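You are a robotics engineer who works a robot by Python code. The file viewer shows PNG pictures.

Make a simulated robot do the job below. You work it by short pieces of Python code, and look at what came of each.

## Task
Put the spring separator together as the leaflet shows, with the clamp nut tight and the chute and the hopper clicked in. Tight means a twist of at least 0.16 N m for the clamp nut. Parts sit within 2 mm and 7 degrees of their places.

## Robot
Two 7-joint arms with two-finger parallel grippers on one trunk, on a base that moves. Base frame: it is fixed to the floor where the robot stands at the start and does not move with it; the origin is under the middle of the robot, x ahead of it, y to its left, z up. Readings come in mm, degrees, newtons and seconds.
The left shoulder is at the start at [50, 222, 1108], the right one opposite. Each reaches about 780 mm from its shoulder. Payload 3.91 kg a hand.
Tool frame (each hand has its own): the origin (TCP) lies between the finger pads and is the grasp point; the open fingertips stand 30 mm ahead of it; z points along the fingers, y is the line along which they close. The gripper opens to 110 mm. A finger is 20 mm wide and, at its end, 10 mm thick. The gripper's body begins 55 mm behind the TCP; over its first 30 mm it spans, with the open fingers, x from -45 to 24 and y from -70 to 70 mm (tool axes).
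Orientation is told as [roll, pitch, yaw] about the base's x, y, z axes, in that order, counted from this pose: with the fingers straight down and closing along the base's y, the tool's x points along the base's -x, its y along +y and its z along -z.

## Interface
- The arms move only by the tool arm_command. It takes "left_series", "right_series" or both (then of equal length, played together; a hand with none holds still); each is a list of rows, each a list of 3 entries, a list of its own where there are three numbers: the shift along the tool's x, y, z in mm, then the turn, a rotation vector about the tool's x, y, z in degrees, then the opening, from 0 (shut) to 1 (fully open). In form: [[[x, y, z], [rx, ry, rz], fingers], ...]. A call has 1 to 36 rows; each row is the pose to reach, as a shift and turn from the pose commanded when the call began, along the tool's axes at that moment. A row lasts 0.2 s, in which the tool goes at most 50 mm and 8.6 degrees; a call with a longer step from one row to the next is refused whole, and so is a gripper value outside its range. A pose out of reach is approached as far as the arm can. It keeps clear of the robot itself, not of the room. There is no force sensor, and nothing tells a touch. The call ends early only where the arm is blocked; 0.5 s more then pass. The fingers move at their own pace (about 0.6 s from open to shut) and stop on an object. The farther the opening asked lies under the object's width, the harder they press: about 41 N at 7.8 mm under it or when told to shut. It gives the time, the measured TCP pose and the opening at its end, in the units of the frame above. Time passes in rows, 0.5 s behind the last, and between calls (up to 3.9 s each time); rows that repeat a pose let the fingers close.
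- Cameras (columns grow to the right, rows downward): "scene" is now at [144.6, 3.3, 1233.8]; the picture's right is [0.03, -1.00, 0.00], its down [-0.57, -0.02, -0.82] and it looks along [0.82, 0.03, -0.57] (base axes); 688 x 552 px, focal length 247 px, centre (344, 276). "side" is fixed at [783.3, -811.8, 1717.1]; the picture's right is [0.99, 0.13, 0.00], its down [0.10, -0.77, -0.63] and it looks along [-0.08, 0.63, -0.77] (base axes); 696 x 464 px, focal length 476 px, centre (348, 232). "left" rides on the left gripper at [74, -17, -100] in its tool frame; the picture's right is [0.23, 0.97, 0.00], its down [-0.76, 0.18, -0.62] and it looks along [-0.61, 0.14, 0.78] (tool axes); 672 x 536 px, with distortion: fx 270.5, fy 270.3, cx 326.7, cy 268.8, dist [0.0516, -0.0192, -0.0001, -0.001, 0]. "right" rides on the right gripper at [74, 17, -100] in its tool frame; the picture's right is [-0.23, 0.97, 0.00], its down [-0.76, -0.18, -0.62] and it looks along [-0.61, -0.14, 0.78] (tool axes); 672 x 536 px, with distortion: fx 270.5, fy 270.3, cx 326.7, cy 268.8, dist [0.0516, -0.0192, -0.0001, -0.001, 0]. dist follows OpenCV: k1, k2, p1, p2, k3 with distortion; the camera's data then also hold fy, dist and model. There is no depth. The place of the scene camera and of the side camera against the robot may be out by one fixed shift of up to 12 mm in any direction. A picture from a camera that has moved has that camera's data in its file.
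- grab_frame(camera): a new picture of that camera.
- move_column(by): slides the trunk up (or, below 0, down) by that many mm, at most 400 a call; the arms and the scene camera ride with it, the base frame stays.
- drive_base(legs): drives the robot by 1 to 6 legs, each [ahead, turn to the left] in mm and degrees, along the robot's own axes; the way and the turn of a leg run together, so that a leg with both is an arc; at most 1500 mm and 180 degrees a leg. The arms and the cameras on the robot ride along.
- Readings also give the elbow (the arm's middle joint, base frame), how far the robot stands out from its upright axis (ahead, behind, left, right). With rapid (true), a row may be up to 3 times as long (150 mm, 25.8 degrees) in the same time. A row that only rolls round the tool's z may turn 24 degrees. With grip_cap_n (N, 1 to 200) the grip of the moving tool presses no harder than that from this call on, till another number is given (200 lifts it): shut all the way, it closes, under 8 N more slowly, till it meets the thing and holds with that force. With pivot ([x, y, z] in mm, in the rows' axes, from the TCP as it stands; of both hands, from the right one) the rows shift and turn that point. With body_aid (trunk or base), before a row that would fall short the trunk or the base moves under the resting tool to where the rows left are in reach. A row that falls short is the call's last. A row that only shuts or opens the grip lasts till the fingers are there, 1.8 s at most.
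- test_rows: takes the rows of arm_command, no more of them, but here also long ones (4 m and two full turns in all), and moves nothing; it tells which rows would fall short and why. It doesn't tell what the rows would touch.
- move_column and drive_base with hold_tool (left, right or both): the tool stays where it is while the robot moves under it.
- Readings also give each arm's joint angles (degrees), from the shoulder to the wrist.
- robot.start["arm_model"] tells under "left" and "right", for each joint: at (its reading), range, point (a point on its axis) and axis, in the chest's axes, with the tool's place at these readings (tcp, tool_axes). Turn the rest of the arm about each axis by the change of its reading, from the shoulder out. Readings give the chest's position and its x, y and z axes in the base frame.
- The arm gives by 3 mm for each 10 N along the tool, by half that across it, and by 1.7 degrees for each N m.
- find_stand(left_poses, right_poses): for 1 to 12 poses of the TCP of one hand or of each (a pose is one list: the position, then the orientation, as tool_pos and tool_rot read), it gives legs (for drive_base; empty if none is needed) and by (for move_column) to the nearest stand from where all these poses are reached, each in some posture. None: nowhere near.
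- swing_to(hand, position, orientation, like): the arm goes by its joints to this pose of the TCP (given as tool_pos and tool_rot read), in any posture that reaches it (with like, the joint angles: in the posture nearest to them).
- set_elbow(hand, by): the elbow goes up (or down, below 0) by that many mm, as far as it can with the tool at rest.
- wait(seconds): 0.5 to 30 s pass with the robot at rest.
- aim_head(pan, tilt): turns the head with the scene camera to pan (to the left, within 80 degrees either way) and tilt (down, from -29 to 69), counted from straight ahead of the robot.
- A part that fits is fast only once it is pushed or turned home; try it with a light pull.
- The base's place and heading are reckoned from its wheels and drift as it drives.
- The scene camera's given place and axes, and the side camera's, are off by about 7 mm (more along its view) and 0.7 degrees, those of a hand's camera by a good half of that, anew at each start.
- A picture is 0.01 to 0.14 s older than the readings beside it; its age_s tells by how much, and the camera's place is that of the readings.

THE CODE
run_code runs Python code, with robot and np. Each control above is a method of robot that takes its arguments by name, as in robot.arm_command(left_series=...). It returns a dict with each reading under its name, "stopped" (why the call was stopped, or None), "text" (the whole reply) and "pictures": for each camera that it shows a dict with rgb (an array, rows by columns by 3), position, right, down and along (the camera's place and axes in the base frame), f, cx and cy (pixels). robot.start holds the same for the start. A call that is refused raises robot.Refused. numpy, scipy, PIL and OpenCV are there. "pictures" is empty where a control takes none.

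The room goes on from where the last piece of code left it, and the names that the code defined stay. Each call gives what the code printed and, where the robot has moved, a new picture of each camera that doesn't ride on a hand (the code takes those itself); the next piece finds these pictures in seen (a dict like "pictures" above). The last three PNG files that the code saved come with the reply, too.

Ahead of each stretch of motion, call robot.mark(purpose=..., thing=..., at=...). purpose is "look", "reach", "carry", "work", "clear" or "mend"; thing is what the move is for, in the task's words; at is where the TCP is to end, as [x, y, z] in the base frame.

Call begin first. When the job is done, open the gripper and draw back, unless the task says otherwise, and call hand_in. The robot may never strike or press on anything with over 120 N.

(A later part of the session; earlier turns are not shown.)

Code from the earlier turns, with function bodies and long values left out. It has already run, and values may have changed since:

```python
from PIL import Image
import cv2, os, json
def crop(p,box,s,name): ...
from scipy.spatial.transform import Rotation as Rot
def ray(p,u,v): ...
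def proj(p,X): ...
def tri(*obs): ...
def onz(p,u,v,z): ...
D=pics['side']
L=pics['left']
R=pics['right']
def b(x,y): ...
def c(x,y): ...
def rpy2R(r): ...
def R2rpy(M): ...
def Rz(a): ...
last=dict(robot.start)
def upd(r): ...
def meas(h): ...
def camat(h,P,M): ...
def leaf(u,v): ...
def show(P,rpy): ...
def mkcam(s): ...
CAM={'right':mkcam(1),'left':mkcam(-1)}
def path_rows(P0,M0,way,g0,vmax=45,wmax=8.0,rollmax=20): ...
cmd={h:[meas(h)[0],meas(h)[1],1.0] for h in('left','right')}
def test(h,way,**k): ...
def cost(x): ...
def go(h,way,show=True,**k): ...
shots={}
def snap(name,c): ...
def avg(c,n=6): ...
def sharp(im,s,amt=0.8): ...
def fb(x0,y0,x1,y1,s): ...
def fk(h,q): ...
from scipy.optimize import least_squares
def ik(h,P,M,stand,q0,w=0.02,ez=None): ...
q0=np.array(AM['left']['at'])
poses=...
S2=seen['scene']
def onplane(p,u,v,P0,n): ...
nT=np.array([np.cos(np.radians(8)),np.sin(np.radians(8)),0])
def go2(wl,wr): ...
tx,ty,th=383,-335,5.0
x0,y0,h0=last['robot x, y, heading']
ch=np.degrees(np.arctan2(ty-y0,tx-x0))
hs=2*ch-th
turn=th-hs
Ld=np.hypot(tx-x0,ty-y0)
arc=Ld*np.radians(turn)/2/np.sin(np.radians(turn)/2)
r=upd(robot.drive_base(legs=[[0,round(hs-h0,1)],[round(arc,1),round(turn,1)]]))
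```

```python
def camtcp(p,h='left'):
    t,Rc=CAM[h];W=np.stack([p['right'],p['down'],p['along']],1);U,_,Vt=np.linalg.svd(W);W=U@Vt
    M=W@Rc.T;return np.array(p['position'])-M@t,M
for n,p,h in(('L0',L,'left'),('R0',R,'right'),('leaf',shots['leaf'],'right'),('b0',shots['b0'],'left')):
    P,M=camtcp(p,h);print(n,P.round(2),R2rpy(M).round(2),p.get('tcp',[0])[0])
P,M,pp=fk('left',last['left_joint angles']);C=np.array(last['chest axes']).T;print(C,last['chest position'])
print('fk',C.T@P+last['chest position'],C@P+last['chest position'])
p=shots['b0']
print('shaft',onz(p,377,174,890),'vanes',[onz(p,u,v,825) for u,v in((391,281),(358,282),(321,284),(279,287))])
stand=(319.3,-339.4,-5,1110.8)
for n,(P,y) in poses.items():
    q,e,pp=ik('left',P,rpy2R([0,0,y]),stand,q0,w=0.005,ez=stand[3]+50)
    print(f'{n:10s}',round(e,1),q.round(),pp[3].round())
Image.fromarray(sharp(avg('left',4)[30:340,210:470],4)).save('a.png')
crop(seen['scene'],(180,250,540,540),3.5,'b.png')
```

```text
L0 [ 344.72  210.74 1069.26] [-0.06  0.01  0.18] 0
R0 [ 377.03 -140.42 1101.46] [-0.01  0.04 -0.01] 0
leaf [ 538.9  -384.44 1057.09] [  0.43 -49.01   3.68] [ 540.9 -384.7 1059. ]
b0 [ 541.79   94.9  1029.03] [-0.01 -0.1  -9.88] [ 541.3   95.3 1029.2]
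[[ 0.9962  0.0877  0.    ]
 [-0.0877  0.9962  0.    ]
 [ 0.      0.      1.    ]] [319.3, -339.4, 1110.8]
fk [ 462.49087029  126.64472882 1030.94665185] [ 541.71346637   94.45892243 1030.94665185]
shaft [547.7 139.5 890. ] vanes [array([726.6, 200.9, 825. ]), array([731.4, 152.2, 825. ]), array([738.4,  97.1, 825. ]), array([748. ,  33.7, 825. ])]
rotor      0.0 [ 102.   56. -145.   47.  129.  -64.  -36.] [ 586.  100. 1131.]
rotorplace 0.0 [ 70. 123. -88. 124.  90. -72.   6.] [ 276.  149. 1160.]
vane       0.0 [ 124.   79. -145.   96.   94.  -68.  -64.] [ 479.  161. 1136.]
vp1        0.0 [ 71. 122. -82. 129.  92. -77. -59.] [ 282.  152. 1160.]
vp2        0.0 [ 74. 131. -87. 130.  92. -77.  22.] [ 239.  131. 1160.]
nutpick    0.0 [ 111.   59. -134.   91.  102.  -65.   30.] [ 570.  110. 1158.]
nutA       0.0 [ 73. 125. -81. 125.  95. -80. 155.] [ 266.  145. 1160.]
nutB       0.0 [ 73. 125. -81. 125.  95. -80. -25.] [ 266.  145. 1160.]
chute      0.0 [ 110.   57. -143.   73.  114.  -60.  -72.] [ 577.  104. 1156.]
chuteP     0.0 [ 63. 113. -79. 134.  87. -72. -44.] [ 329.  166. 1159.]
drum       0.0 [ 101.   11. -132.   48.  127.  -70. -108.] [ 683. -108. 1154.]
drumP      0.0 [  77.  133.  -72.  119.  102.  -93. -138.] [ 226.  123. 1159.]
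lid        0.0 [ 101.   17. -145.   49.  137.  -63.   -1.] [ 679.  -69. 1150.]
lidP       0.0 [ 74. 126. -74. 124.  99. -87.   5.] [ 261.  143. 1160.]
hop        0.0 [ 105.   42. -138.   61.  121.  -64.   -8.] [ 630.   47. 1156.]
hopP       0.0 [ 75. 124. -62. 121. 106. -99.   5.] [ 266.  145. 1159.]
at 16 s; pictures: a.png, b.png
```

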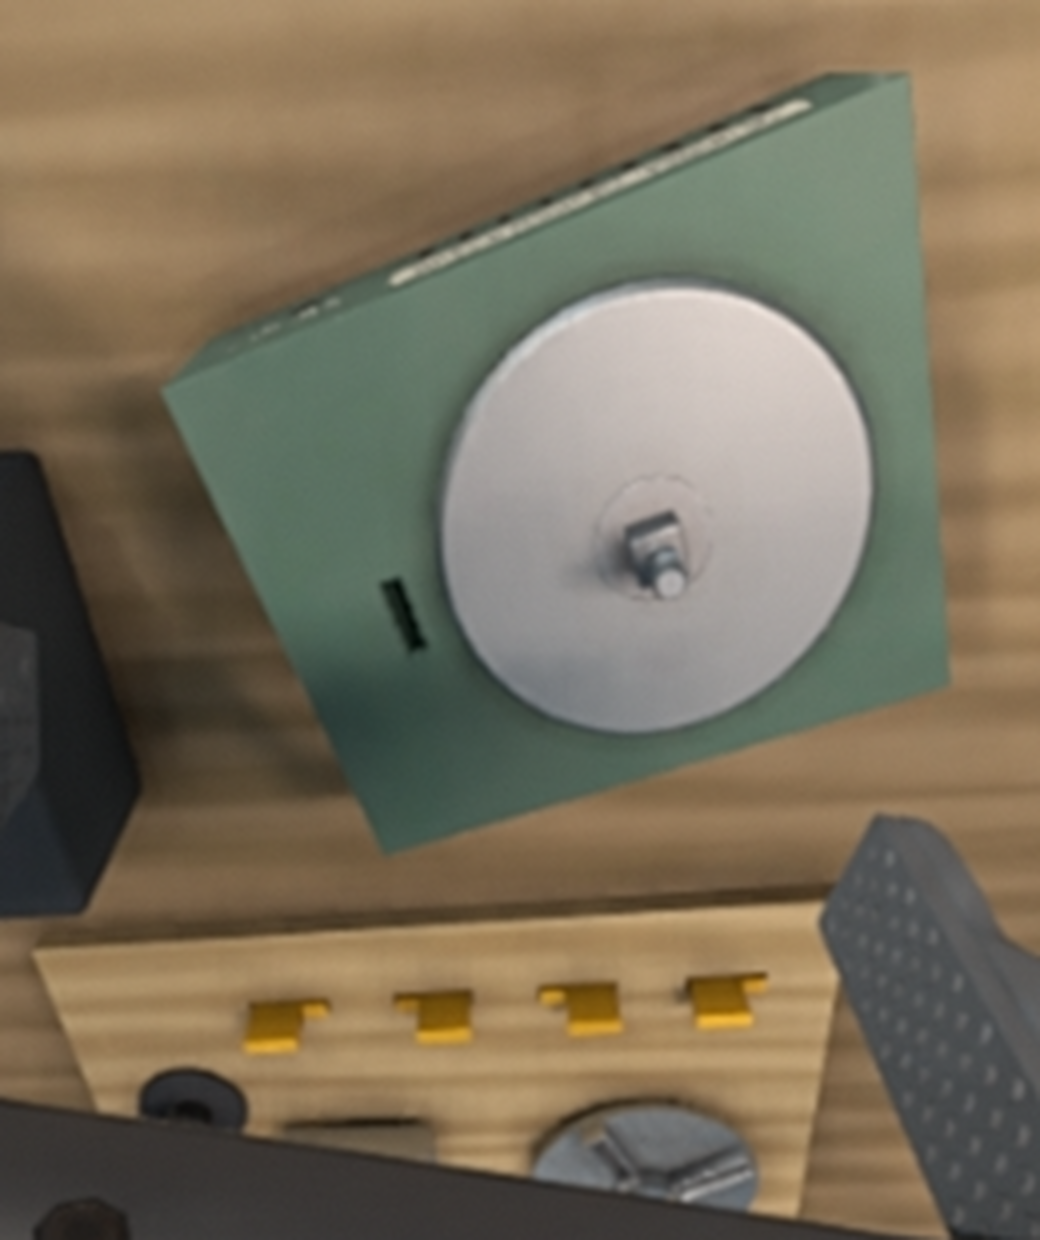

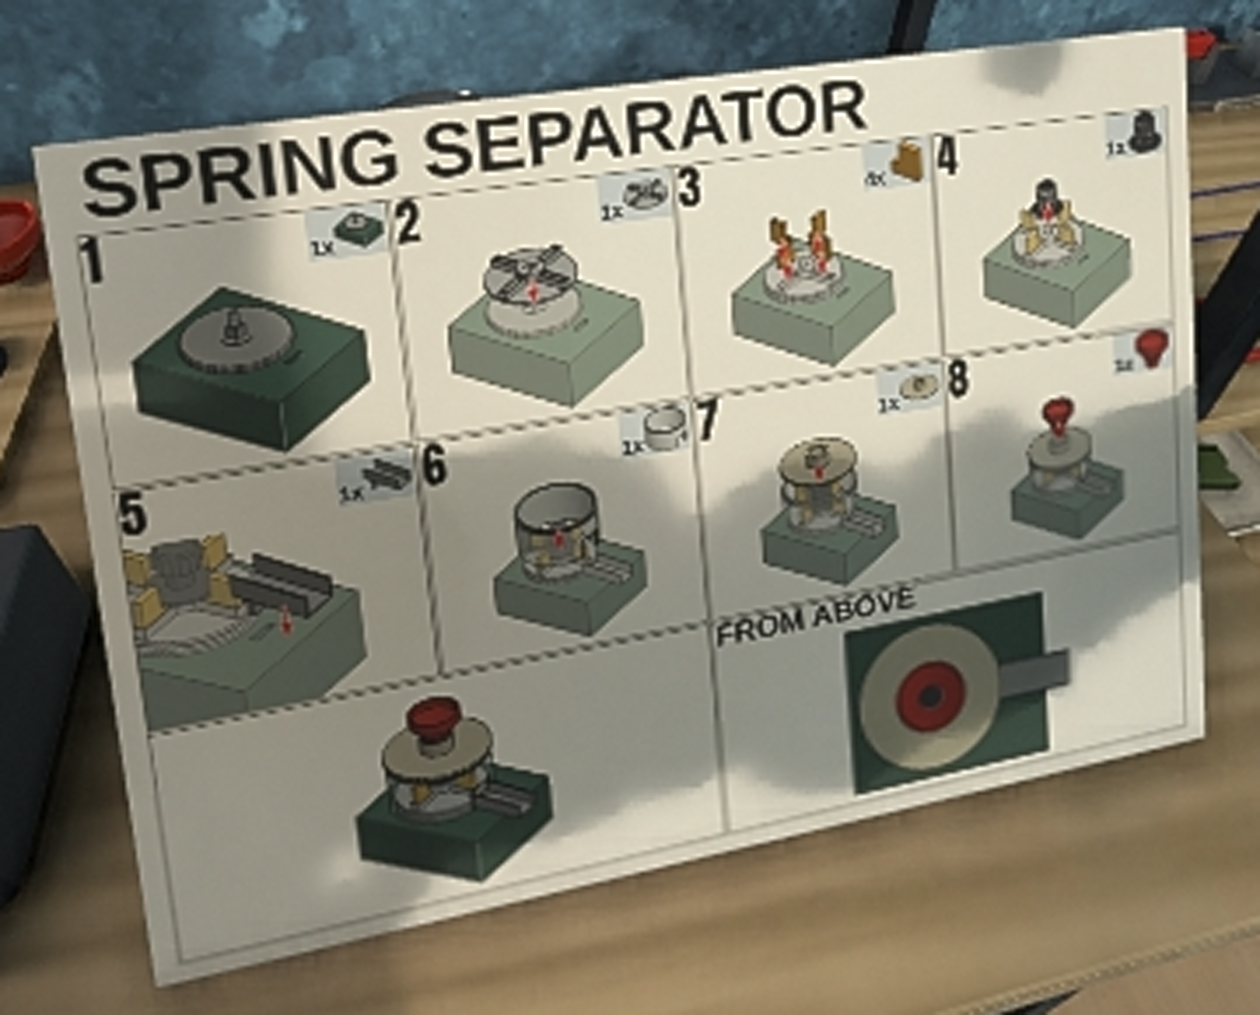

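```python
robot.mark(purpose='look',thing='separator base and parts',at=list(cmd['left'][0]))
r=upd(robot.aim_head(pan=62,tilt=36))
def snap(name,c,n=4):
    r=upd(robot.grab_frame(camera=c));p=r['pictures'][c]
    acc=[p['rgb'].astype(np.float32)]+[robot.grab_frame(camera=c)['pictures'][c]['rgb'].astype(np.float32) for i in range(n-1)]
    p['img']=np.mean(acc,0)
    if c in cmd:
        p['tcp']=meas(c);p['cmd']=(cmd[c][0].copy(),cmd[c][1].copy());p['w']=last[c+'_gripper_width'];p['hand']=c
        p['q']=list(last[c+'_joint angles']);p['chest']=(np.array(last['chest position']),np.array(last['chest axes']))
    shots[name]=p;return p
p=snap('b0','left')
def view(p,box,s,name,marks=(),lines=(),grid=10,amt=0.6,gain=1.0):
    im=p['img'] if isinstance(p,dict) and 'img' in p else (p['rgb'] if isinstance(p,dict) else p)
    x0,y0,x1,y1=[int(a) for a in box];x0=max(x0,0);y0=max(y0,0);x1=min(x1,im.shape[1]);y1=min(y1,im.shape[0])
    src=im[y0:y1,x0:x1].astype(np.float32)
    if gain!=1: src=255*(np.clip(src,0,255)/255)**(1/gain)
    z=np.ascontiguousarray(sharp(src,s,amt))
    f=lambda uv:((np.atleast_2d(uv)-[x0,y0]+0.5)*s-0.5)
    if grid:
        for u in range((x0//grid+1)*grid,x1,grid):
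            X=int(round(f([u,0])[0,0]));cv2.line(z,(X,0),(X,8),(255,255,0),1);cv2.putText(z,str(u),(X-13,21),0,0.4,(255,255,0),1,cv2.LINE_AA)
        for v in range((y0//grid+1)*grid,y1,grid):
            Y=int(round(f([0,v])[0,1]));cv2.line(z,(0,Y),(8,Y),(255,255,0),1);cv2.putText(z,str(v),(10,Y+4),0,0.4,(255,255,0),1,cv2.LINE_AA)
    for m in marks:
        for a in f(m): cv2.circle(z,tuple((a*16).round().astype(int)),40,(255,0,0),1,cv2.LINE_AA,4)
    for l in lines:
        col=(255,0,255)
        if isinstance(l,tuple): l,col=l
        cv2.polylines(z,[(f(l)*16).round().astype(np.int32)],False,col,1,cv2.LINE_AA,4)
    if name: Image.fromarray(z).save(name)
    return z
tc=camat('left',np.zeros(3),np.eye(3))
def fingerlines(cam,w):
    out=[]
    for s in(-1,1):
        y=s*w/2
        out.append(proj(cam,[[10,y,-30],[10,y,0],[10,y,30],[-10,y,30],[-10,y,0],[-10,y,-30]]))
        out.append(proj(cam,[[10,y,30],[10,y+s*10,30],[10,y+s*10,0]]))
    return out
view(p,(90,170,240,310),7,'a.png',lines=fingerlines(tc,110),gain=1.5)
view(p,(400,220,550,360),7,'b.png',lines=fingerlines(tc,110),gain=1.5)
```

```text
at 18 s; pictures: scene, side, a.png, b.png
```

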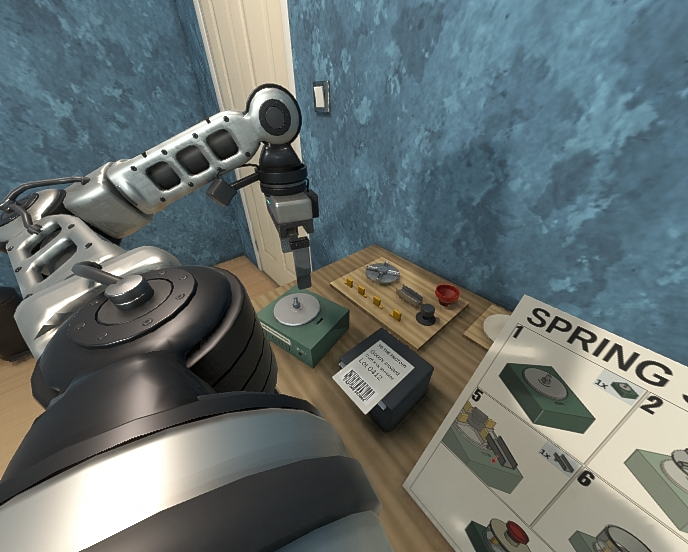

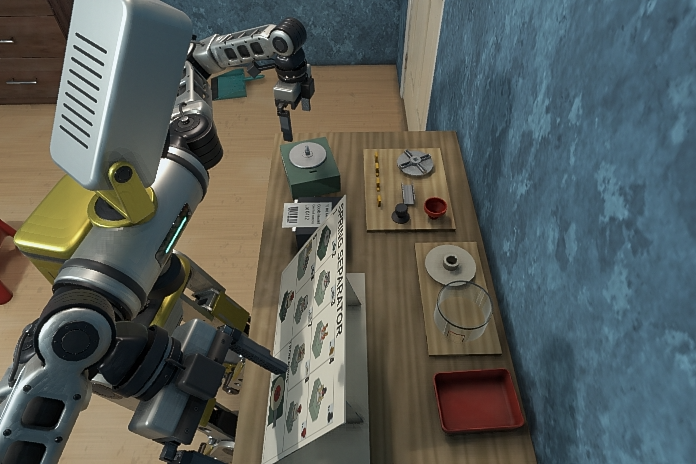

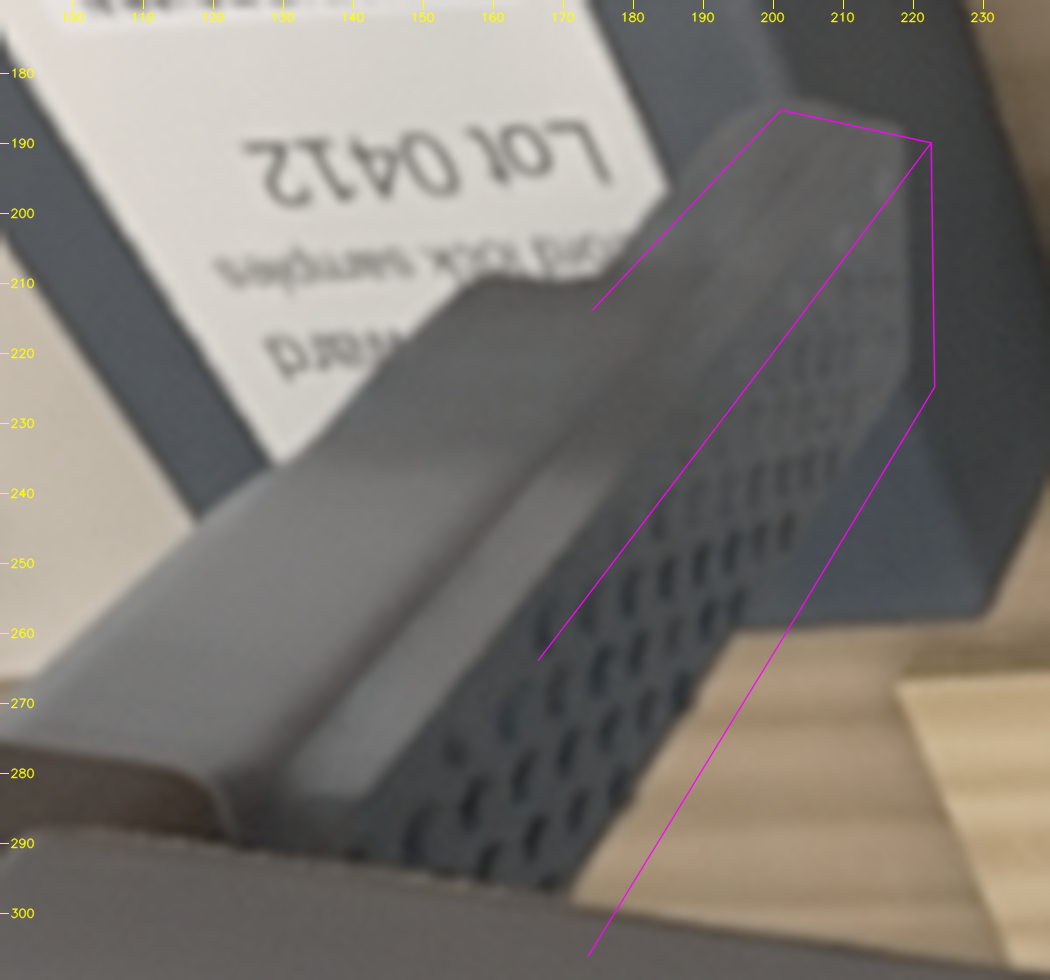

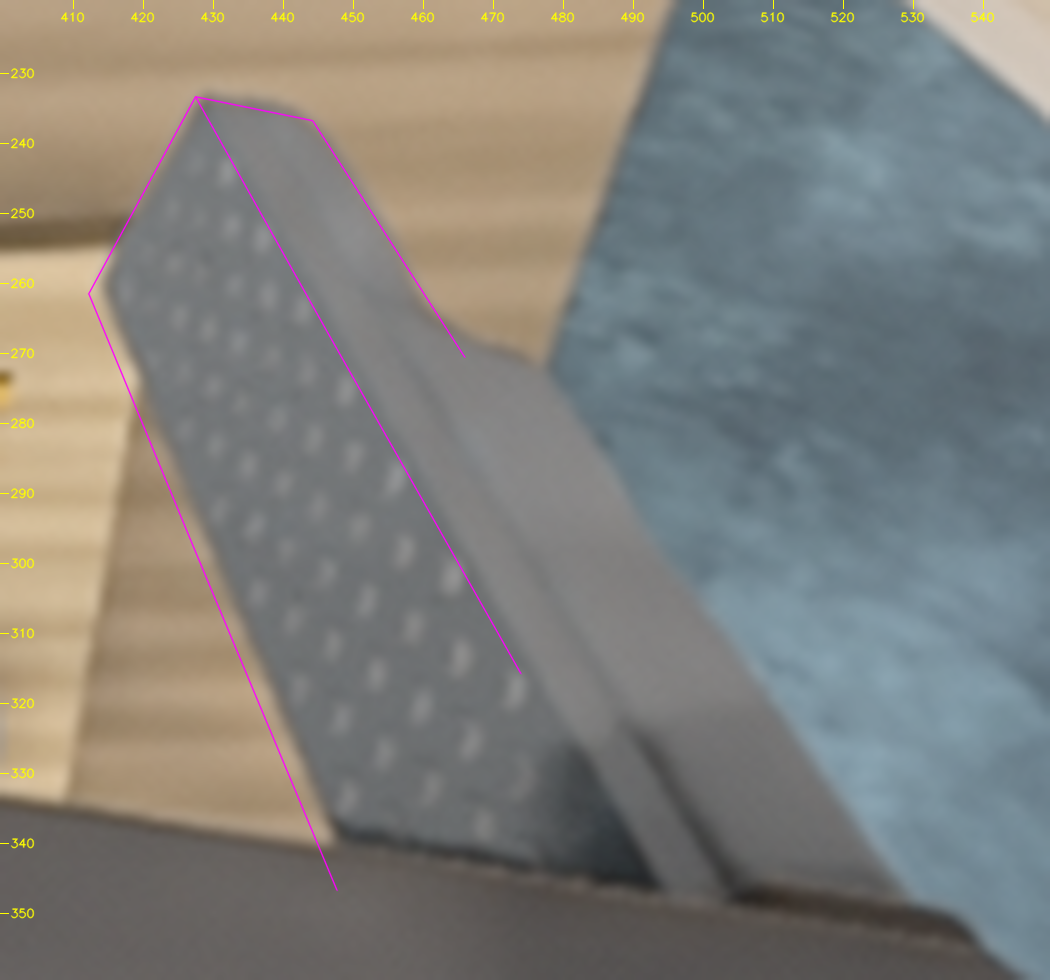

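```python
def cam_of(p):
    return camat(p['hand'],*p['cmd']) if 'cmd' in p else p
p=shots['b0'];cb=cam_of(p)
f=lambda x,y:(210+(x+.5)/4-.5,30+(y+.5)/4-.5)
cs=[(163,388),(909,73),(951,682),(388,855)]
sd=[(328,481),(243,163),(603,95),(720,403)]
for a,s in zip(cs,sd):
    print(tri((cb,*f(*a)),(D,250+(s[0]+.5)/8-.5,125+(s[1]+.5)/8-.5)),onz(cb,*f(*a),853))
K=[onz(cb,*f(*a),853) for a in cs]
for i in range(4):
    d=K[(i+1)%4]-K[i];print(np.linalg.norm(d).round(1),np.degrees(np.arctan2(d[1],d[0])).round(1))
E=[onz(D,*c(*a)[1:],822) for a in((333,101),(450,127),(426,214),(304,185))]
print(E)
for i in(0,1):
    d=E[i]-E[i+2];print(np.linalg.norm(d).round(1),np.degrees(np.arctan2(d[1],d[0])).round(1),(E[i]+E[i+2])/2)
print(np.linalg.norm(onz(D,*c(286,165)[1:],815)-onz(D,*c(467,165)[1:],815)))
```

```text
(array([523.6,  24.3, 852.8]), [0.7, 0.7]) [524.2  24.6 853. ]
(array([460.9, 177.8, 847.8]), [1.3, 1.3]) [462.1 176.7 853. ]
(array([581. , 223.1, 856.3]), [2.9, 2.9]) [584.9 227.2 853. ]
(array([643.8,  75. , 855.9]), [2.3, 2.3]) [648.  76. 853.]
164.3 112.2
132.8 22.4
163.8 -67.3
134.0 -157.5
[array([809.1, 233.6, 822. ]), array([875.4, 220.3, 822. ]), array([864.3, 148.1, 822. ]), array([797.3, 162.1, 822. ])]
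101.8 122.8 [836.7  190.85 822.  ]
97.4 36.7 [836.35 191.2  822.  ]
100.79469232057804
at 18 s; pictures: none, as the robot has not moved
```

```python
Y=lambda a:rpy2R([0,0,a])
W1=([600,130,960],Y(5),1);W2=([770,175,925],Y(25),1)
r=test('left',[W1,W2,([836,191,870],Y(35),1),([836,191,835],Y(35),1)])
robot.mark(purpose='reach',thing='rotor',at=[836,191,838])
go('left',[W1]);p=snap('b1','left')
go('left',[W2]);p2=snap('r1','left')
view(p,(200,0,520,300),4,'a.png',grid=20)
view(p2,(150,60,500,345),4,'b.png',grid=20)
```

```text
10 rows: every row is in reach
left t 19.2 pos [598.8 130.4 959.2] err [-1.2  0.4 -0.8] rot [0.3, 0.3, 5.1] rerr [0.27 0.33 0.1 ] w 110.2 q [81.2, 113.5, -76.3, 119.1, 95.6, -93.5, 16.3] elbow [314.9, 164.6, 1132.1]
left t 20.4 pos [769.8 173.7 924.5] err [-0.2 -1.3 -0.5] rot [0.3, 0.3, 25.0] rerr [ 0.15  0.4  -0.  ] w 110.2 q [76.6, 80.0, -73.3, 76.7, 86.8, -93.3, 26.4] elbow [482.3, 161.0, 1100.9]
at 20 s; pictures: scene, side, a.png, b.png
```

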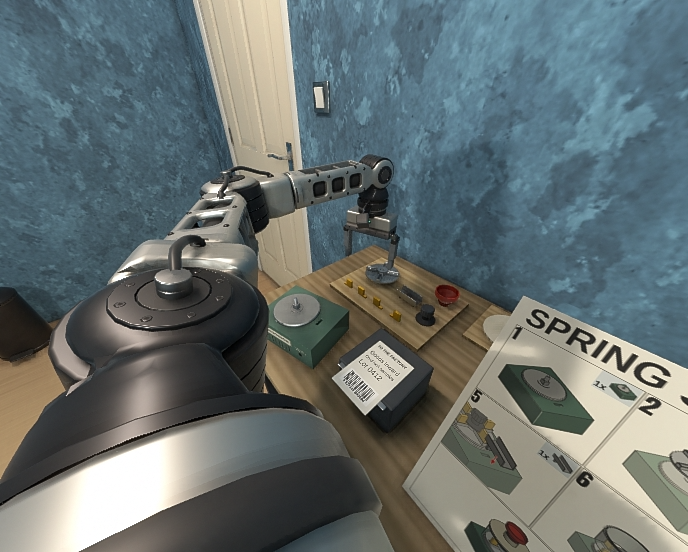

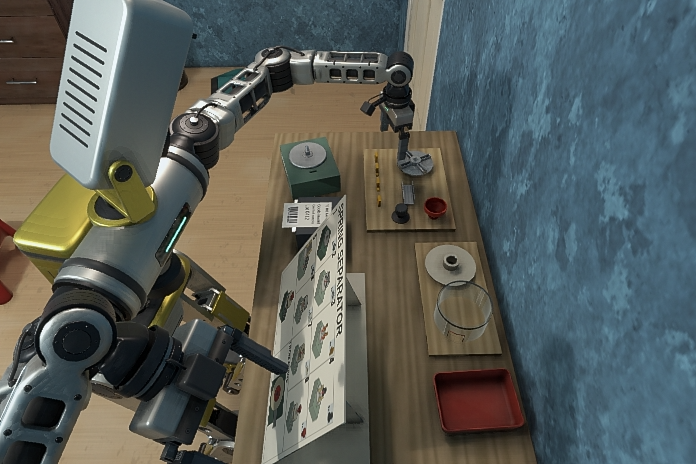

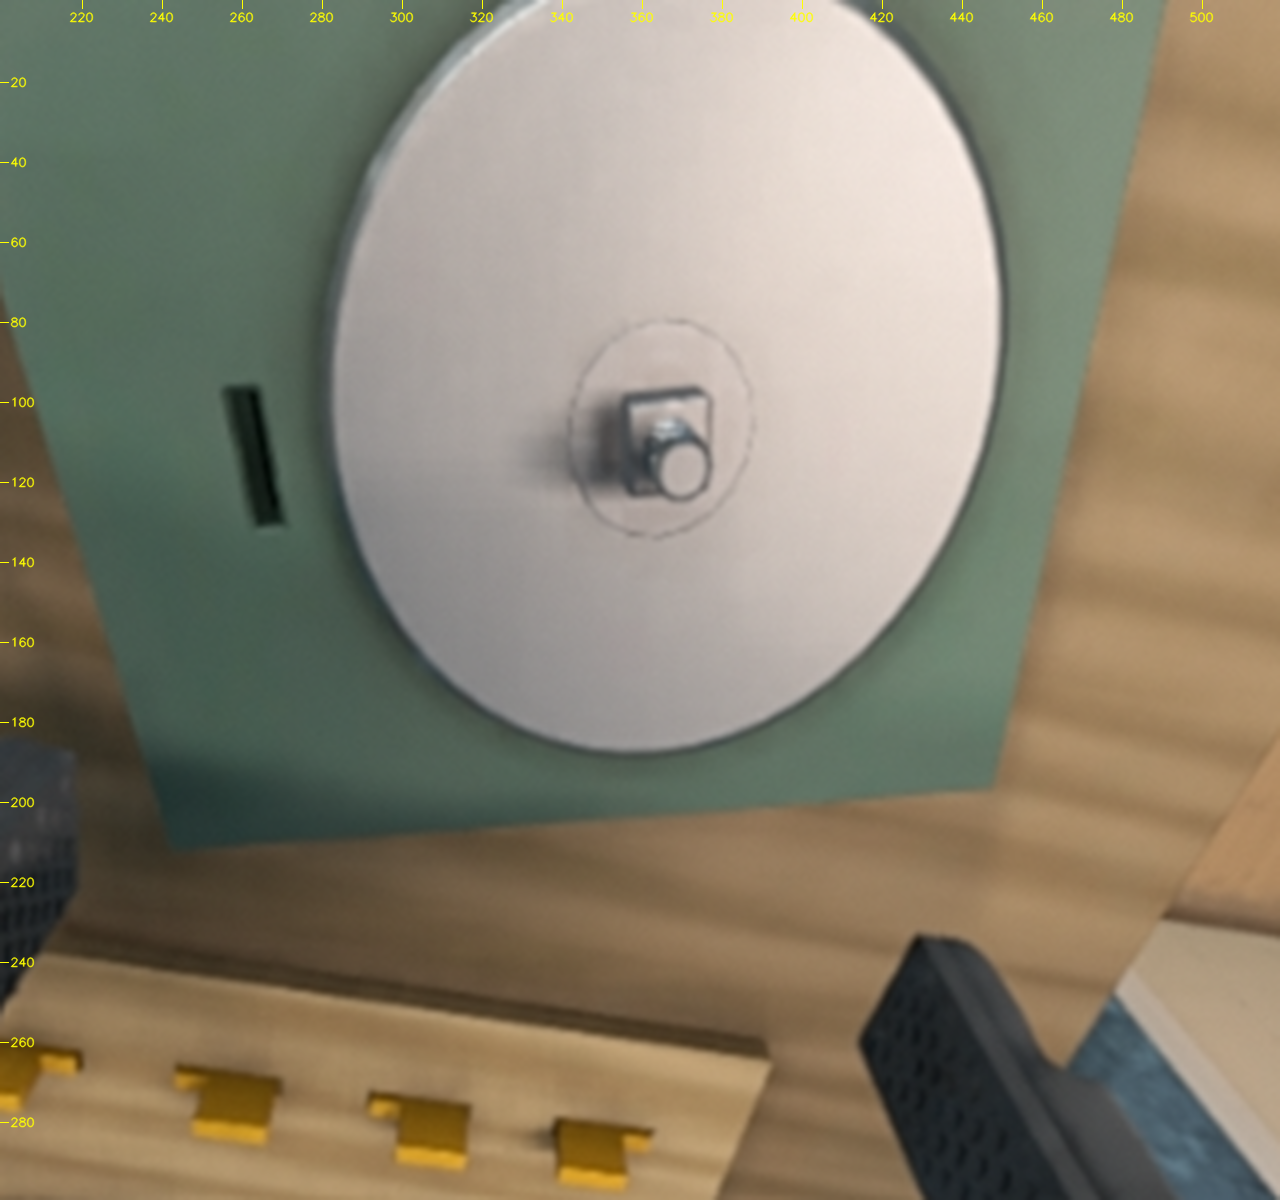

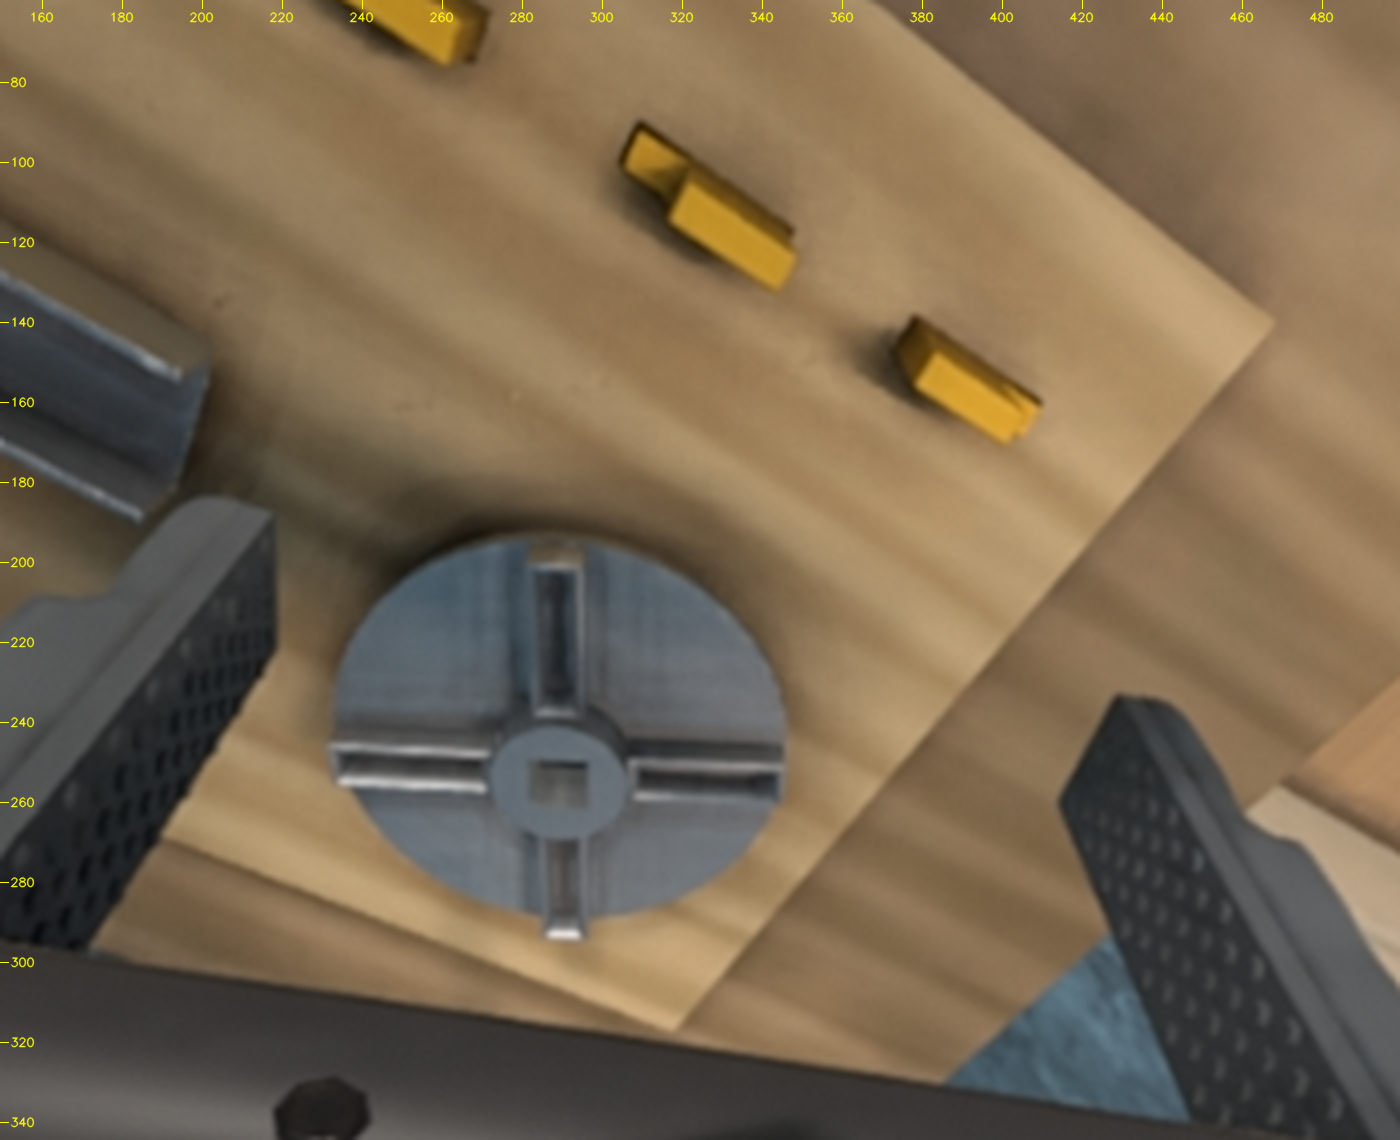

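```python
c2=cam_of(p2)
print(onz(c2,289.5,255.3,822),[onz(c2,*a,822) for a in((289,200),(291,294),(232,250.5),(346,254.5))])
go('left',[([836,191,872],Y(36),1)]);p3=snap('r2','left')
view(p3,(190,50,470,330),4.5,'a.png',grid=20,gain=1.2)
Image.fromarray(p3['rgb']).save('b.png')
```

```text
[846.2 191.2 822. ] [array([801. , 161.3, 822. ]), array([886.7, 219.5, 822. ]), array([873.7, 147.5, 822. ]), array([813.4, 231.6, 822. ])]
left t 21.2 pos [835.5 190.  871.3] err [-0.5 -1.  -0.7] rot [0.2, 0.1, 35.9] rerr [ 0.1  0.2 -0.1] w 110.2 q [74.6, 63.7, -73.8, 49.8, 83.1, -87.6, 26.2] elbow [555.3, 122.7, 1080.9]
at 21 s; pictures: scene, side, a.png, b.png
```

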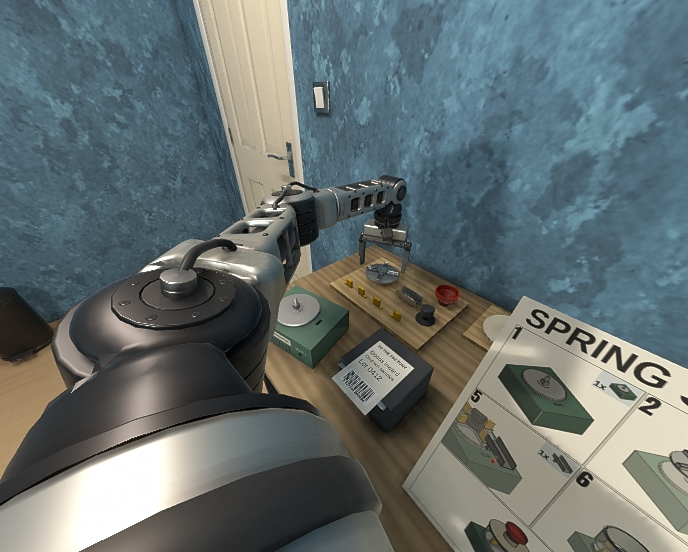

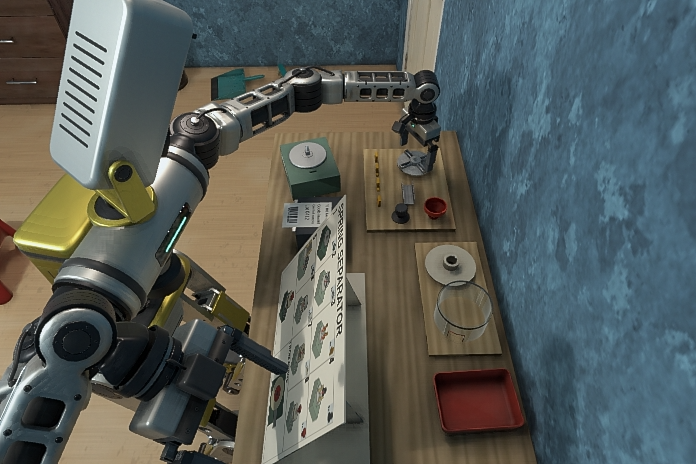

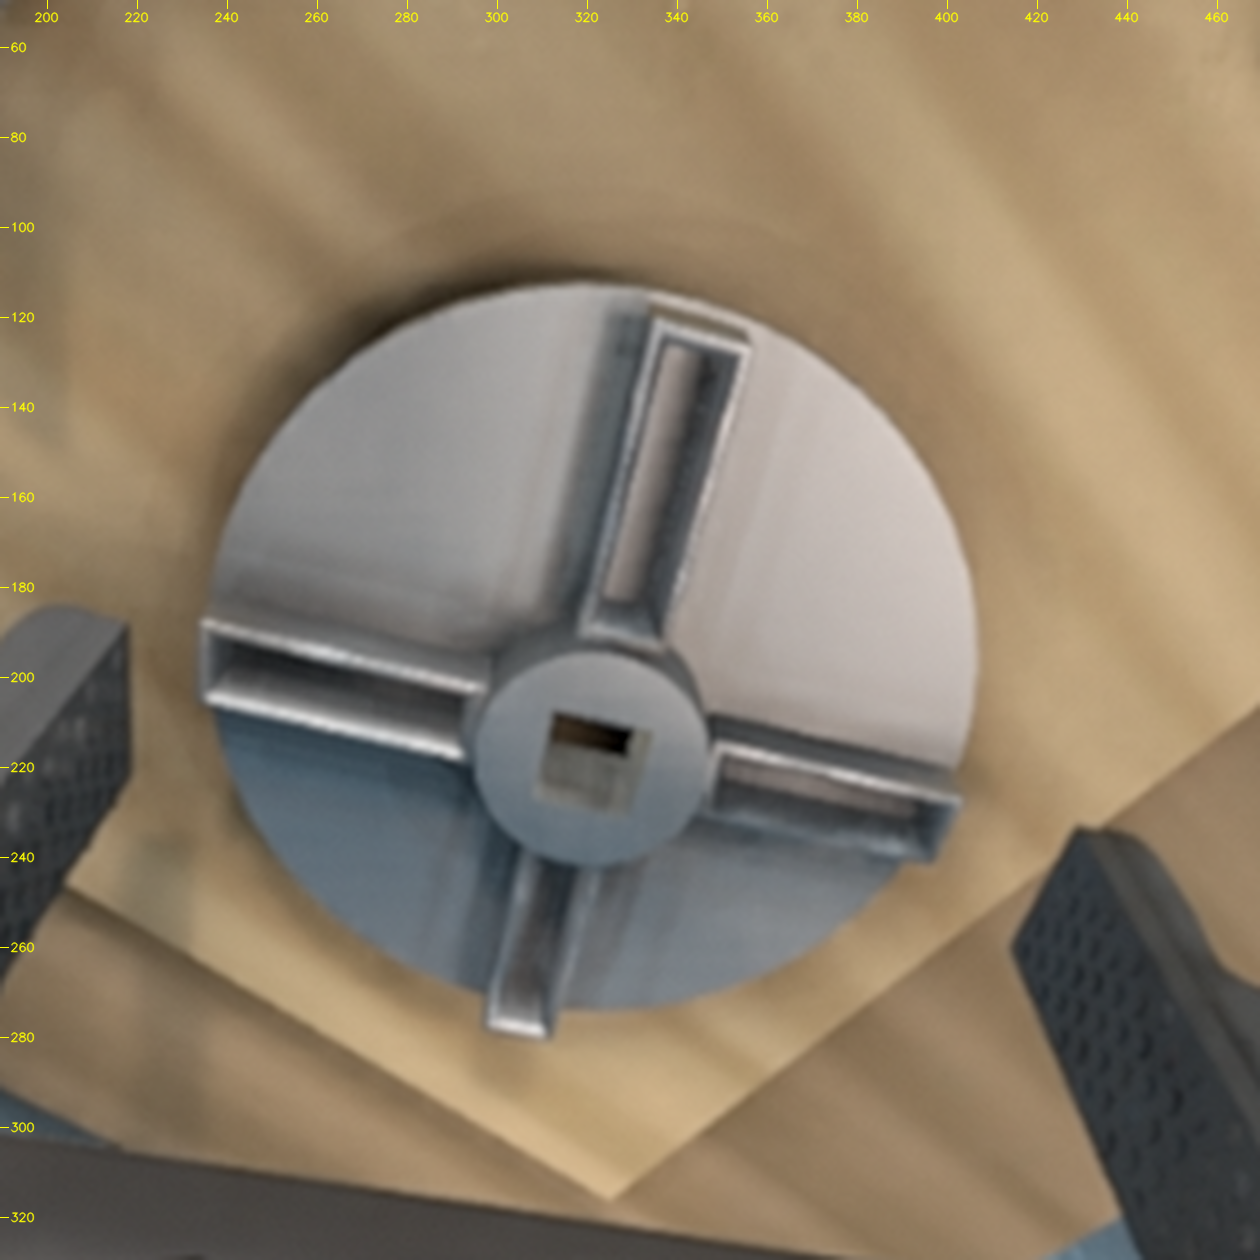

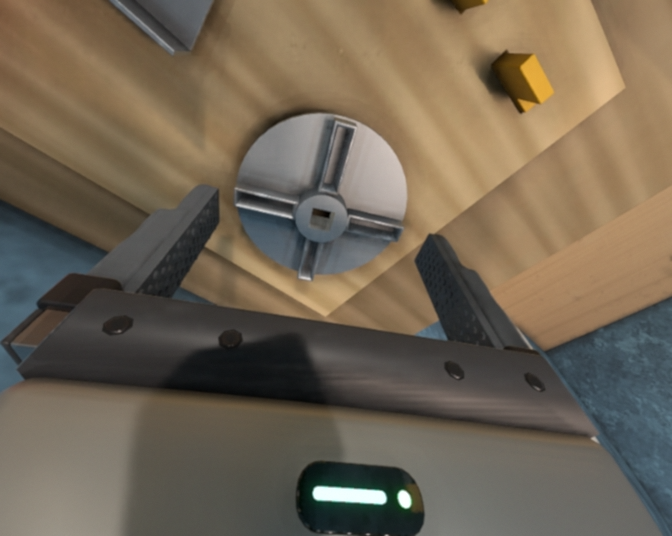

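```python
from scipy.ndimage import map_coordinates, gaussian_filter
DIST=np.array([0.0516,-0.0192,-0.0001,-0.001,0])
def pj(Xc):
    x=Xc[:,0]/Xc[:,2];y=Xc[:,1]/Xc[:,2];r2=x*x+y*y;k=1+DIST[0]*r2+DIST[1]*r2*r2
    xd=x*k+2*DIST[2]*x*y+DIST[3]*(r2+2*x*x);yd=y*k+DIST[2]*(r2+2*y*y)+2*DIST[3]*x*y
    return np.stack([270.5*xd+326.7,270.3*yd+268.8],1)
rv=lambda v:Rot.from_rotvec(np.radians(v)).as_matrix()
PAR={};PRI={}
def par(name,val,sig=None,mean=None):
    PAR[name]=np.atleast_1d(np.array(val,float))
    PRI[name]=None if sig is None else (np.array(PAR[name] if mean is None else mean,float),np.array(sig,float))
par('ct',[0,0,0],3.0);par('cr',[0,0,0],0.4)
def toolpose(n,p=None):
    p=p or PAR;P,M=shots[n]['cmd'];d=p.get('d_'+n)
    if d is None: return P,M
    return P+d[:3],rv(d[3:])@M
def campose(n,p=None):
    p=p or PAR;t,Rc=CAM['left'];t=t+p['ct'];Rc=rv(p['cr'])@Rc
    if n=='tool': return t,Rc
    P,M=toolpose(n,p);return P+M@t,M@Rc
def PJ(n,X,p=None):
    o,W=campose(n,p);return pj((np.atleast_2d(np.array(X,float))-o)@W)
def CM(n):
    o,W=campose(n);return dict(position=o,right=W[:,0],down=W[:,1],along=W[:,2],f=270.5,fy=270.3,cx=326.7,cy=268.8,dist=DIST)
def addshot(n,st=0.5,sr=0.12): par('d_'+n,np.zeros(6),[st]*3+[sr]*3)
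OBS={}
def ptobs(key,n,fn,uv,sig=0.5): OBS[key]=dict(n=n,fn=fn,uv=np.atleast_2d(np.array(uv,float)),nr=None,sig=sig)
def edgeobs(key,n,fn,rng=3,sig=0.5,mode='edge',mask=None,thr=4,ch=None,pol=0,img=None):
    """fn(p)->(N,3) ordered points on a curve; search along the normal"""
    im=(shots[img or n]['img']);uv=PJ(n,fn(PAR))
    t=np.gradient(uv,axis=0);t/=np.linalg.norm(t,axis=1)[:,None]+1e-9;nr=np.stack([t[:,1],-t[:,0]],1)
    s=np.arange(-rng-1,rng+1.01,0.1);keep=[];out=[]
    chans=[im[...,k] for k in range(3)] if ch is None else [im@np.array(ch,np.float32)]
    for i in range(len(uv)):
        u,v=uv[i]
        if not(4<u<667 and 4<v<531) or (mask is not None and not mask(u,v)): continue
        prof=np.array([np.mean([map_coordinates(cc,[v+nr[i,1]*s+t[i,1]*k,u+nr[i,0]*s+t[i,0]*k],order=1) for k in(-1,0,1)],0) for cc in chans])
        if mode=='edge':
            g=gaussian_filter(prof,(0,6),order=(0,1))*10
            g=np.sqrt((g**2).mean(0)) if pol==0 else pol*g.mean(0)
        else:
            g=gaussian_filter(prof,(0,7),order=(0,2)).mean(0)*100*(-1 if mode=='bright' else 1)
        j=np.argmax(g[10:-10])+10
        if g[j]<thr or j in(10,len(s)-11): continue
        keep.append(i);out.append(uv[i]+nr[i]*s[j])
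    keep=np.array(keep,int)
    if len(keep)==0: OBS.pop(key,None);return 0
    OBS[key]=dict(n=n,fn=(lambda p,fn=fn,keep=keep:fn(p)[keep]),uv=np.array(out),nr=nr[keep],sig=sig*np.sqrt(max(1,len(keep)/6)))
    return len(keep)
def resid(o,p):
    d=PJ(o['n'],o['fn'](p),p)-o['uv']
    return d.ravel() if o['nr'] is None else (d*o['nr']).sum(1)
def solve(free=None,keys=None,verbose=True,std=()):
    free=[k for k in (free or PAR)];keys=list(keys or OBS)
    sz=[len(PAR[k]) for k in free];ix=np.cumsum([0]+sz)
    def un(x):
        p=dict(PAR);p.update({k:x[ix[i]:ix[i+1]] for i,k in enumerate(free)});return p
    def f(x):
        p=un(x);r=[]
        for k in keys:
            e=resid(OBS[k],p);e=e/(1+(e/1.0)**2)**.25;r.append(e/OBS[k]['sig'])
        r+=[(p[k]-PRI[k][0])/PRI[k][1] for k in free if PRI[k] is not None]
        return np.concatenate(r)
    s=least_squares(f,np.concatenate([PAR[k] for k in free]),method='trf',x_scale=1.0,max_nfev=25,diff_step=None)
    PAR.update(un(s.x));sd=np.sqrt(np.diag(np.linalg.pinv(s.jac.T@s.jac)))
    if verbose:
        for i,k in enumerate(free):
            if verbose is True or k in verbose: print(' ',k,PAR[k].round(2),'+-',sd[ix[i]:ix[i+1]].round(2))
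        if verbose is True: print({k:(len(OBS[k]['uv']),round(float(np.sqrt(np.mean(resid(OBS[k],PAR)**2))),2)) for k in keys})
def circ(c,r,z,a0=0,a1=360,n=48):
    a=np.radians(np.linspace(a0,a1,n));return np.stack([c[0]+r*np.cos(a),c[1]+r*np.sin(a),np.full(n,float(z))],1)
def seg(a,b,n=10,m=0.1): return np.array(a,float)+(np.array(b,float)-np.array(a,float))*np.linspace(m,1-m,n)[:,None]
def loc(o,X):  # o=(x,y,yaw)
    return np.atleast_2d(np.array(X,float))@Rz(o[2]).T+[o[0],o[1],0]
cs={n:cam_of(shots[n]) for n in('b0','b1','r1','r2')}
print('stud top',tri((cs['b0'],377.0,175.0),(cs['b1'],369.7,116.7)))
print('base BR',tri((cs['b0'],306.6,243.4),(cs['b1'],242.5,212.3)),'BL',tri((cs['b0'],447.4,200.1),(cs['b1'],448.3,197)))
print('board FL',tri((cs['b0'],418,254.5),(cs['b1'],392.7,264.5),(cs['r1'],468.5,140),(cs['r2'],626,88)))
print('board BL',tri((cs['r1'],318.5,317),(cs['r2'],325,316.3)))
print('hub',tri((cs['r1'],289.5,255.3),(cs['r2'],321.2,218.7)))
print('rib ends',tri((cs['r1'],289,200.5),(cs['r2'],345.7,123)),tri((cs['r1'],291,293.5),(cs['r2'],305,278.3)),tri((cs['r1'],233,250.5),(cs['r2'],235,196.3)),tri((cs['r1'],345.5,254.5),(cs['r2'],400,233.5)))
print('slot',tri((cs['b0'],307.7,174.4),(cs['b1'],259.7,96)),tri((cs['b0'],314,192.3),(cs['b1'],267.3,131)))
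print('boss',tri((cs['b0'],373.7,163.8),(cs['b1'],365,106.5)))
```

```text
stud top (array([547.2, 138.2, 893.7]), [0.9, 0.9])
base BR (array([635.9,  76.4, 873.4]), [1.3, 1.3]) BL (array([584.3, 226.6, 854.4]), [0.1, 0.1])
board FL (array([687.3, 238.2, 811.7]), [4.4, 0.9, 2.0, 2.2])
board BL (array([905.6, 269. , 812.9]), [0.3, 0.3])
hub (array([835.4, 186. , 837.9]), [0.2, 0.2])
rib ends (array([796.6, 159.5, 832.4]), [0.4, 0.4]) (array([873.3, 212.3, 836.5]), [0.3, 0.3]) (array([860.9, 146.9, 837.3]), [0.2, 0.2]) (array([808.5, 226.1, 832.3]), [0.1, 0.1])
slot (array([560.6,  76.4, 865.6]), [1.3, 1.3]) (array([578.4,  83.3, 864.5]), [0.7, 0.7])
boss (array([546.1, 138.3, 867.7]), [1.1, 1.1])
at 21 s; pictures: none, as the robot has not moved
```

```python
for n in('b0','b1','r1','r2'): addshot(n)
par('B',[546.5,138.5,22.4]);par('Bz',[858.]);par('Bext',[-66,66,66,-96.]);par('plat',[55.,863.]);par('studz',[895.]);par('slot',[10.,-62.])
par('BD',[687.,238.,8.]);par('BDz',[810.]);par('BDext',[220.,-310.])
par('RO',[835.4,186,35.]);par('ROhub',[14.,836.]);par('ROdisc',[48.,822.]);par('ROhole',[6.]);par('ROrib',[47.,834.])
par('fing',[55.,10.,30.],[0.7,0.5,0.3])
def Bc(p): xf,xb,yl,yr=p['Bext'];z=p['Bz'][0];return loc(p['B'],[[xf,yr,z],[xf,yl,z],[xb,yl,z],[xb,yr,z]])
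def BDc(p): a,b_=p['BDext'];z=p['BDz'][0];return loc(p['BD'],[[0,0,z],[a,0,z],[a,b_,z],[0,b_,z]])
f4=lambda x,y:(210+(x+.5)/4-.5,30+(y+.5)/4-.5)
ptobs('Bc0','b0',Bc,[f4(163,388),f4(909,73),f4(951,682),f4(388,855)],0.7)
ptobs('Bc1','b1',lambda p:Bc(p)[2:],[(448.3,197),(242.5,212.3)],0.7)
ptobs('st0','b0',lambda p:loc(p['B'],[0,0,p['studz'][0]]),(377,175),0.4)
ptobs('st1','b1',lambda p:loc(p['B'],[0,0,p['studz'][0]]),(369.7,116.7),0.4)
sl=lambda p:loc(p['B'],[[-p['slot'][0],p['slot'][1],p['Bz'][0]],[p['slot'][0],p['slot'][1],p['Bz'][0]]])
ptobs('sl0','b0',sl,[(307.4,174.4),(314,192.3)],0.6);ptobs('sl1','b1',sl,[(259.7,96),(267.3,131)],0.6)
ptobs('bd0','b0',lambda p:BDc(p)[3:],[(218,267)],0.7)
ptobs('bd1','b1',lambda p:BDc(p)[:1],[(392.7,264.5)],0.7)
ptobs('bd2','r1',lambda p:BDc(p)[:2],[(468.5,140),(318.5,317)],0.7)
ptobs('bd3','r2',lambda p:BDc(p)[:2],[(626,88),(325,316.3)],1.0)
def hole(p): a=p['ROhole'][0];z=p['ROhub'][1];return loc(p['RO'],[[-a,-a,z],[-a,a,z],[a,a,z],[a,-a,z]])
def ribs(p): a,z=p['ROrib'];return loc(p['RO'],[[-a,0,z],[a,0,z],[0,-a,z],[0,a,z]])
ptobs('h1','r1',hole,[(281.7,249.5),(297.2,249.7),(297.2,261.3),(282,261.3)],0.6)
ptobs('h2','r2',hole,[(312.6,207.7),(334.6,212),(330,230.5),(308.2,226.7)],0.6)
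ptobs('rb1','r1',ribs,[(288.7,201),(291,293),(233.5,250.5),(345.3,254.5)],0.7)
ptobs('rb2','r2',ribs,[(345.7,123.5),(305,278),(235.3,196.3),(399.5,233.5)],0.7)
def tips(p): y,x,z=p['fing'];return np.array([[x,-y,z],[-x,-y,z],[x,y,z],[-x,y,z]])
ptobs('tips','tool',tips,[(218.7,188.3),(219.5,221.5),(428.7,233.2),(414.2,260.7)],0.7)
solve(free=[k for k in PAR if k not in('plat','ROdisc')])
```

```text
code20:66: RuntimeWarning: invalid value encountered in sqrt
  PAR.update(un(s.x));sd=np.sqrt(np.diag(np.linalg.pinv(s.jac.T@s.jac)))
  ct [-1.47  0.33  2.13] +- [0.95 0.65 1.41]
  cr [-0.09 -0.18 -0.18] +- [0.22 0.24 0.17]
  d_b0 [ 0.36 -0.41  0.22 -0.04 -0.06 -0.  ] +- [0.46 0.43 0.47 0.11 0.11 0.11]
  d_b1 [-0.28  0.61 -0.05  0.07  0.01 -0.  ] +- [0.46 0.4  0.46 0.11 0.11 0.11]
  d_r1 [-0.3  -0.17 -0.23 -0.01  0.07  0.  ] +- [0.42 0.39 0.45 0.11 0.11 0.11]
  d_r2 [ 0.23 -0.03  0.07 -0.01 -0.03  0.01] +- [0.46 0.42 0.45 0.12 0.11 0.11]
  B [548.03 137.77  22.56] +- [1.02 0.71 0.23]
  Bz [863.77] +- [3.45]
  Bext [-63.51  64.24  64.18 -92.97] +- [0.81 1.05 0.99 1.39]
  studz [897.57] +- [2.93]
  slot [  9.46 -61.77] +- [0.25 0.97]
  BD [688.34 241.65   7.82] +- [0.91 0.87 0.28]
  BDz [810.03] +- [1.66]
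  BDext [ 221.29 -301.7 ] +- [1.59 1.83]
  RO [837.36 188.38  35.15] +- [1.12 0.94 0.28]
  ROhub [2610.31  834.92] +- [ nan 2.26]
  ROhole [6.19] +- [0.14]
  ROrib [ 47.9 830.8] +- [0.63 2.32]
  fing [55.42  9.5  29.98] +- [0.57 0.22 0.3 ]
{'Bc0': (4, 0.33), 'Bc1': (2, 0.33), 'st0': (1, 0.21), 'st1': (1, 0.14), 'sl0': (2, 0.18), 'sl1': (2, 0.22), 'bd0': (1, 0.18), 'bd1': (1, 0.43), 'bd2': (2, 0.14), 'bd3': (2, 0.27), 'h1': (4, 0.35), 'h2': (4, 0.45), 'rb1': (4, 0.43), 'rb2': (4, 0.24), 'tips': (4, 0.29)}
at 21 s; pictures: none, as the robot has not moved
```

```python
PAR['ROhub'][0]=14.
def par(name,val,sig=None,mean=None):
    PAR[name]=np.atleast_1d(np.array(val,float))
    PRI[name]=(np.array(PAR[name] if mean is None else mean,float),np.array(30. if sig is None else sig,float))
for k in PAR:
    if PRI[k] is None: PRI[k]=(PAR[k].copy(),np.array(30.))
def radial(n,uvs,z,c): return [round(float(np.linalg.norm(onz(CM(n),*a,z)[:2]-c[:2])),1) for a in uvs]
for z in(866,868,870): print('plat',z,radial('b1',[(283,95),(449.5,78),(358,187.3)],z,PAR['B']),radial('b0',[f4(443,530),f4(872,490),f4(670,287),f4(640,730)],z,PAR['B']))
for z in(816,820,824): print('disc',z,radial('r2',[(320,112.3),(407,195),(325,274),(240,165)],z,PAR['RO']),radial('r1',[(285,193),(346.5,238),(233.5,235),(305,288)],z,PAR['RO']))
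print('hub',radial('r2',[(295,215),(346.5,218),(322,194.5),(321,242)],835,PAR['RO']))
```

```text
plat 866 [48.4, 49.8, 50.2] [48.3, 50.2, 48.4, 50.7]
plat 868 [48.3, 49.1, 49.4] [48.3, 49.7, 48.6, 49.6]
plat 870 [48.0, 48.4, 48.6] [48.3, 49.1, 48.9, 48.5]
disc 816 [48.6, 51.2, 55.4, 50.5] [47.7, 49.8, 51.3, 56.0]
disc 820 [49.2, 50.2, 52.1, 50.1] [49.3, 49.8, 50.2, 52.5]
disc 824 [50.0, 49.2, 48.7, 49.7] [51.1, 49.9, 49.3, 49.0]
hub [14.8, 14.0, 14.7, 14.8]
at 21 s; pictures: none, as the robot has not moved
```

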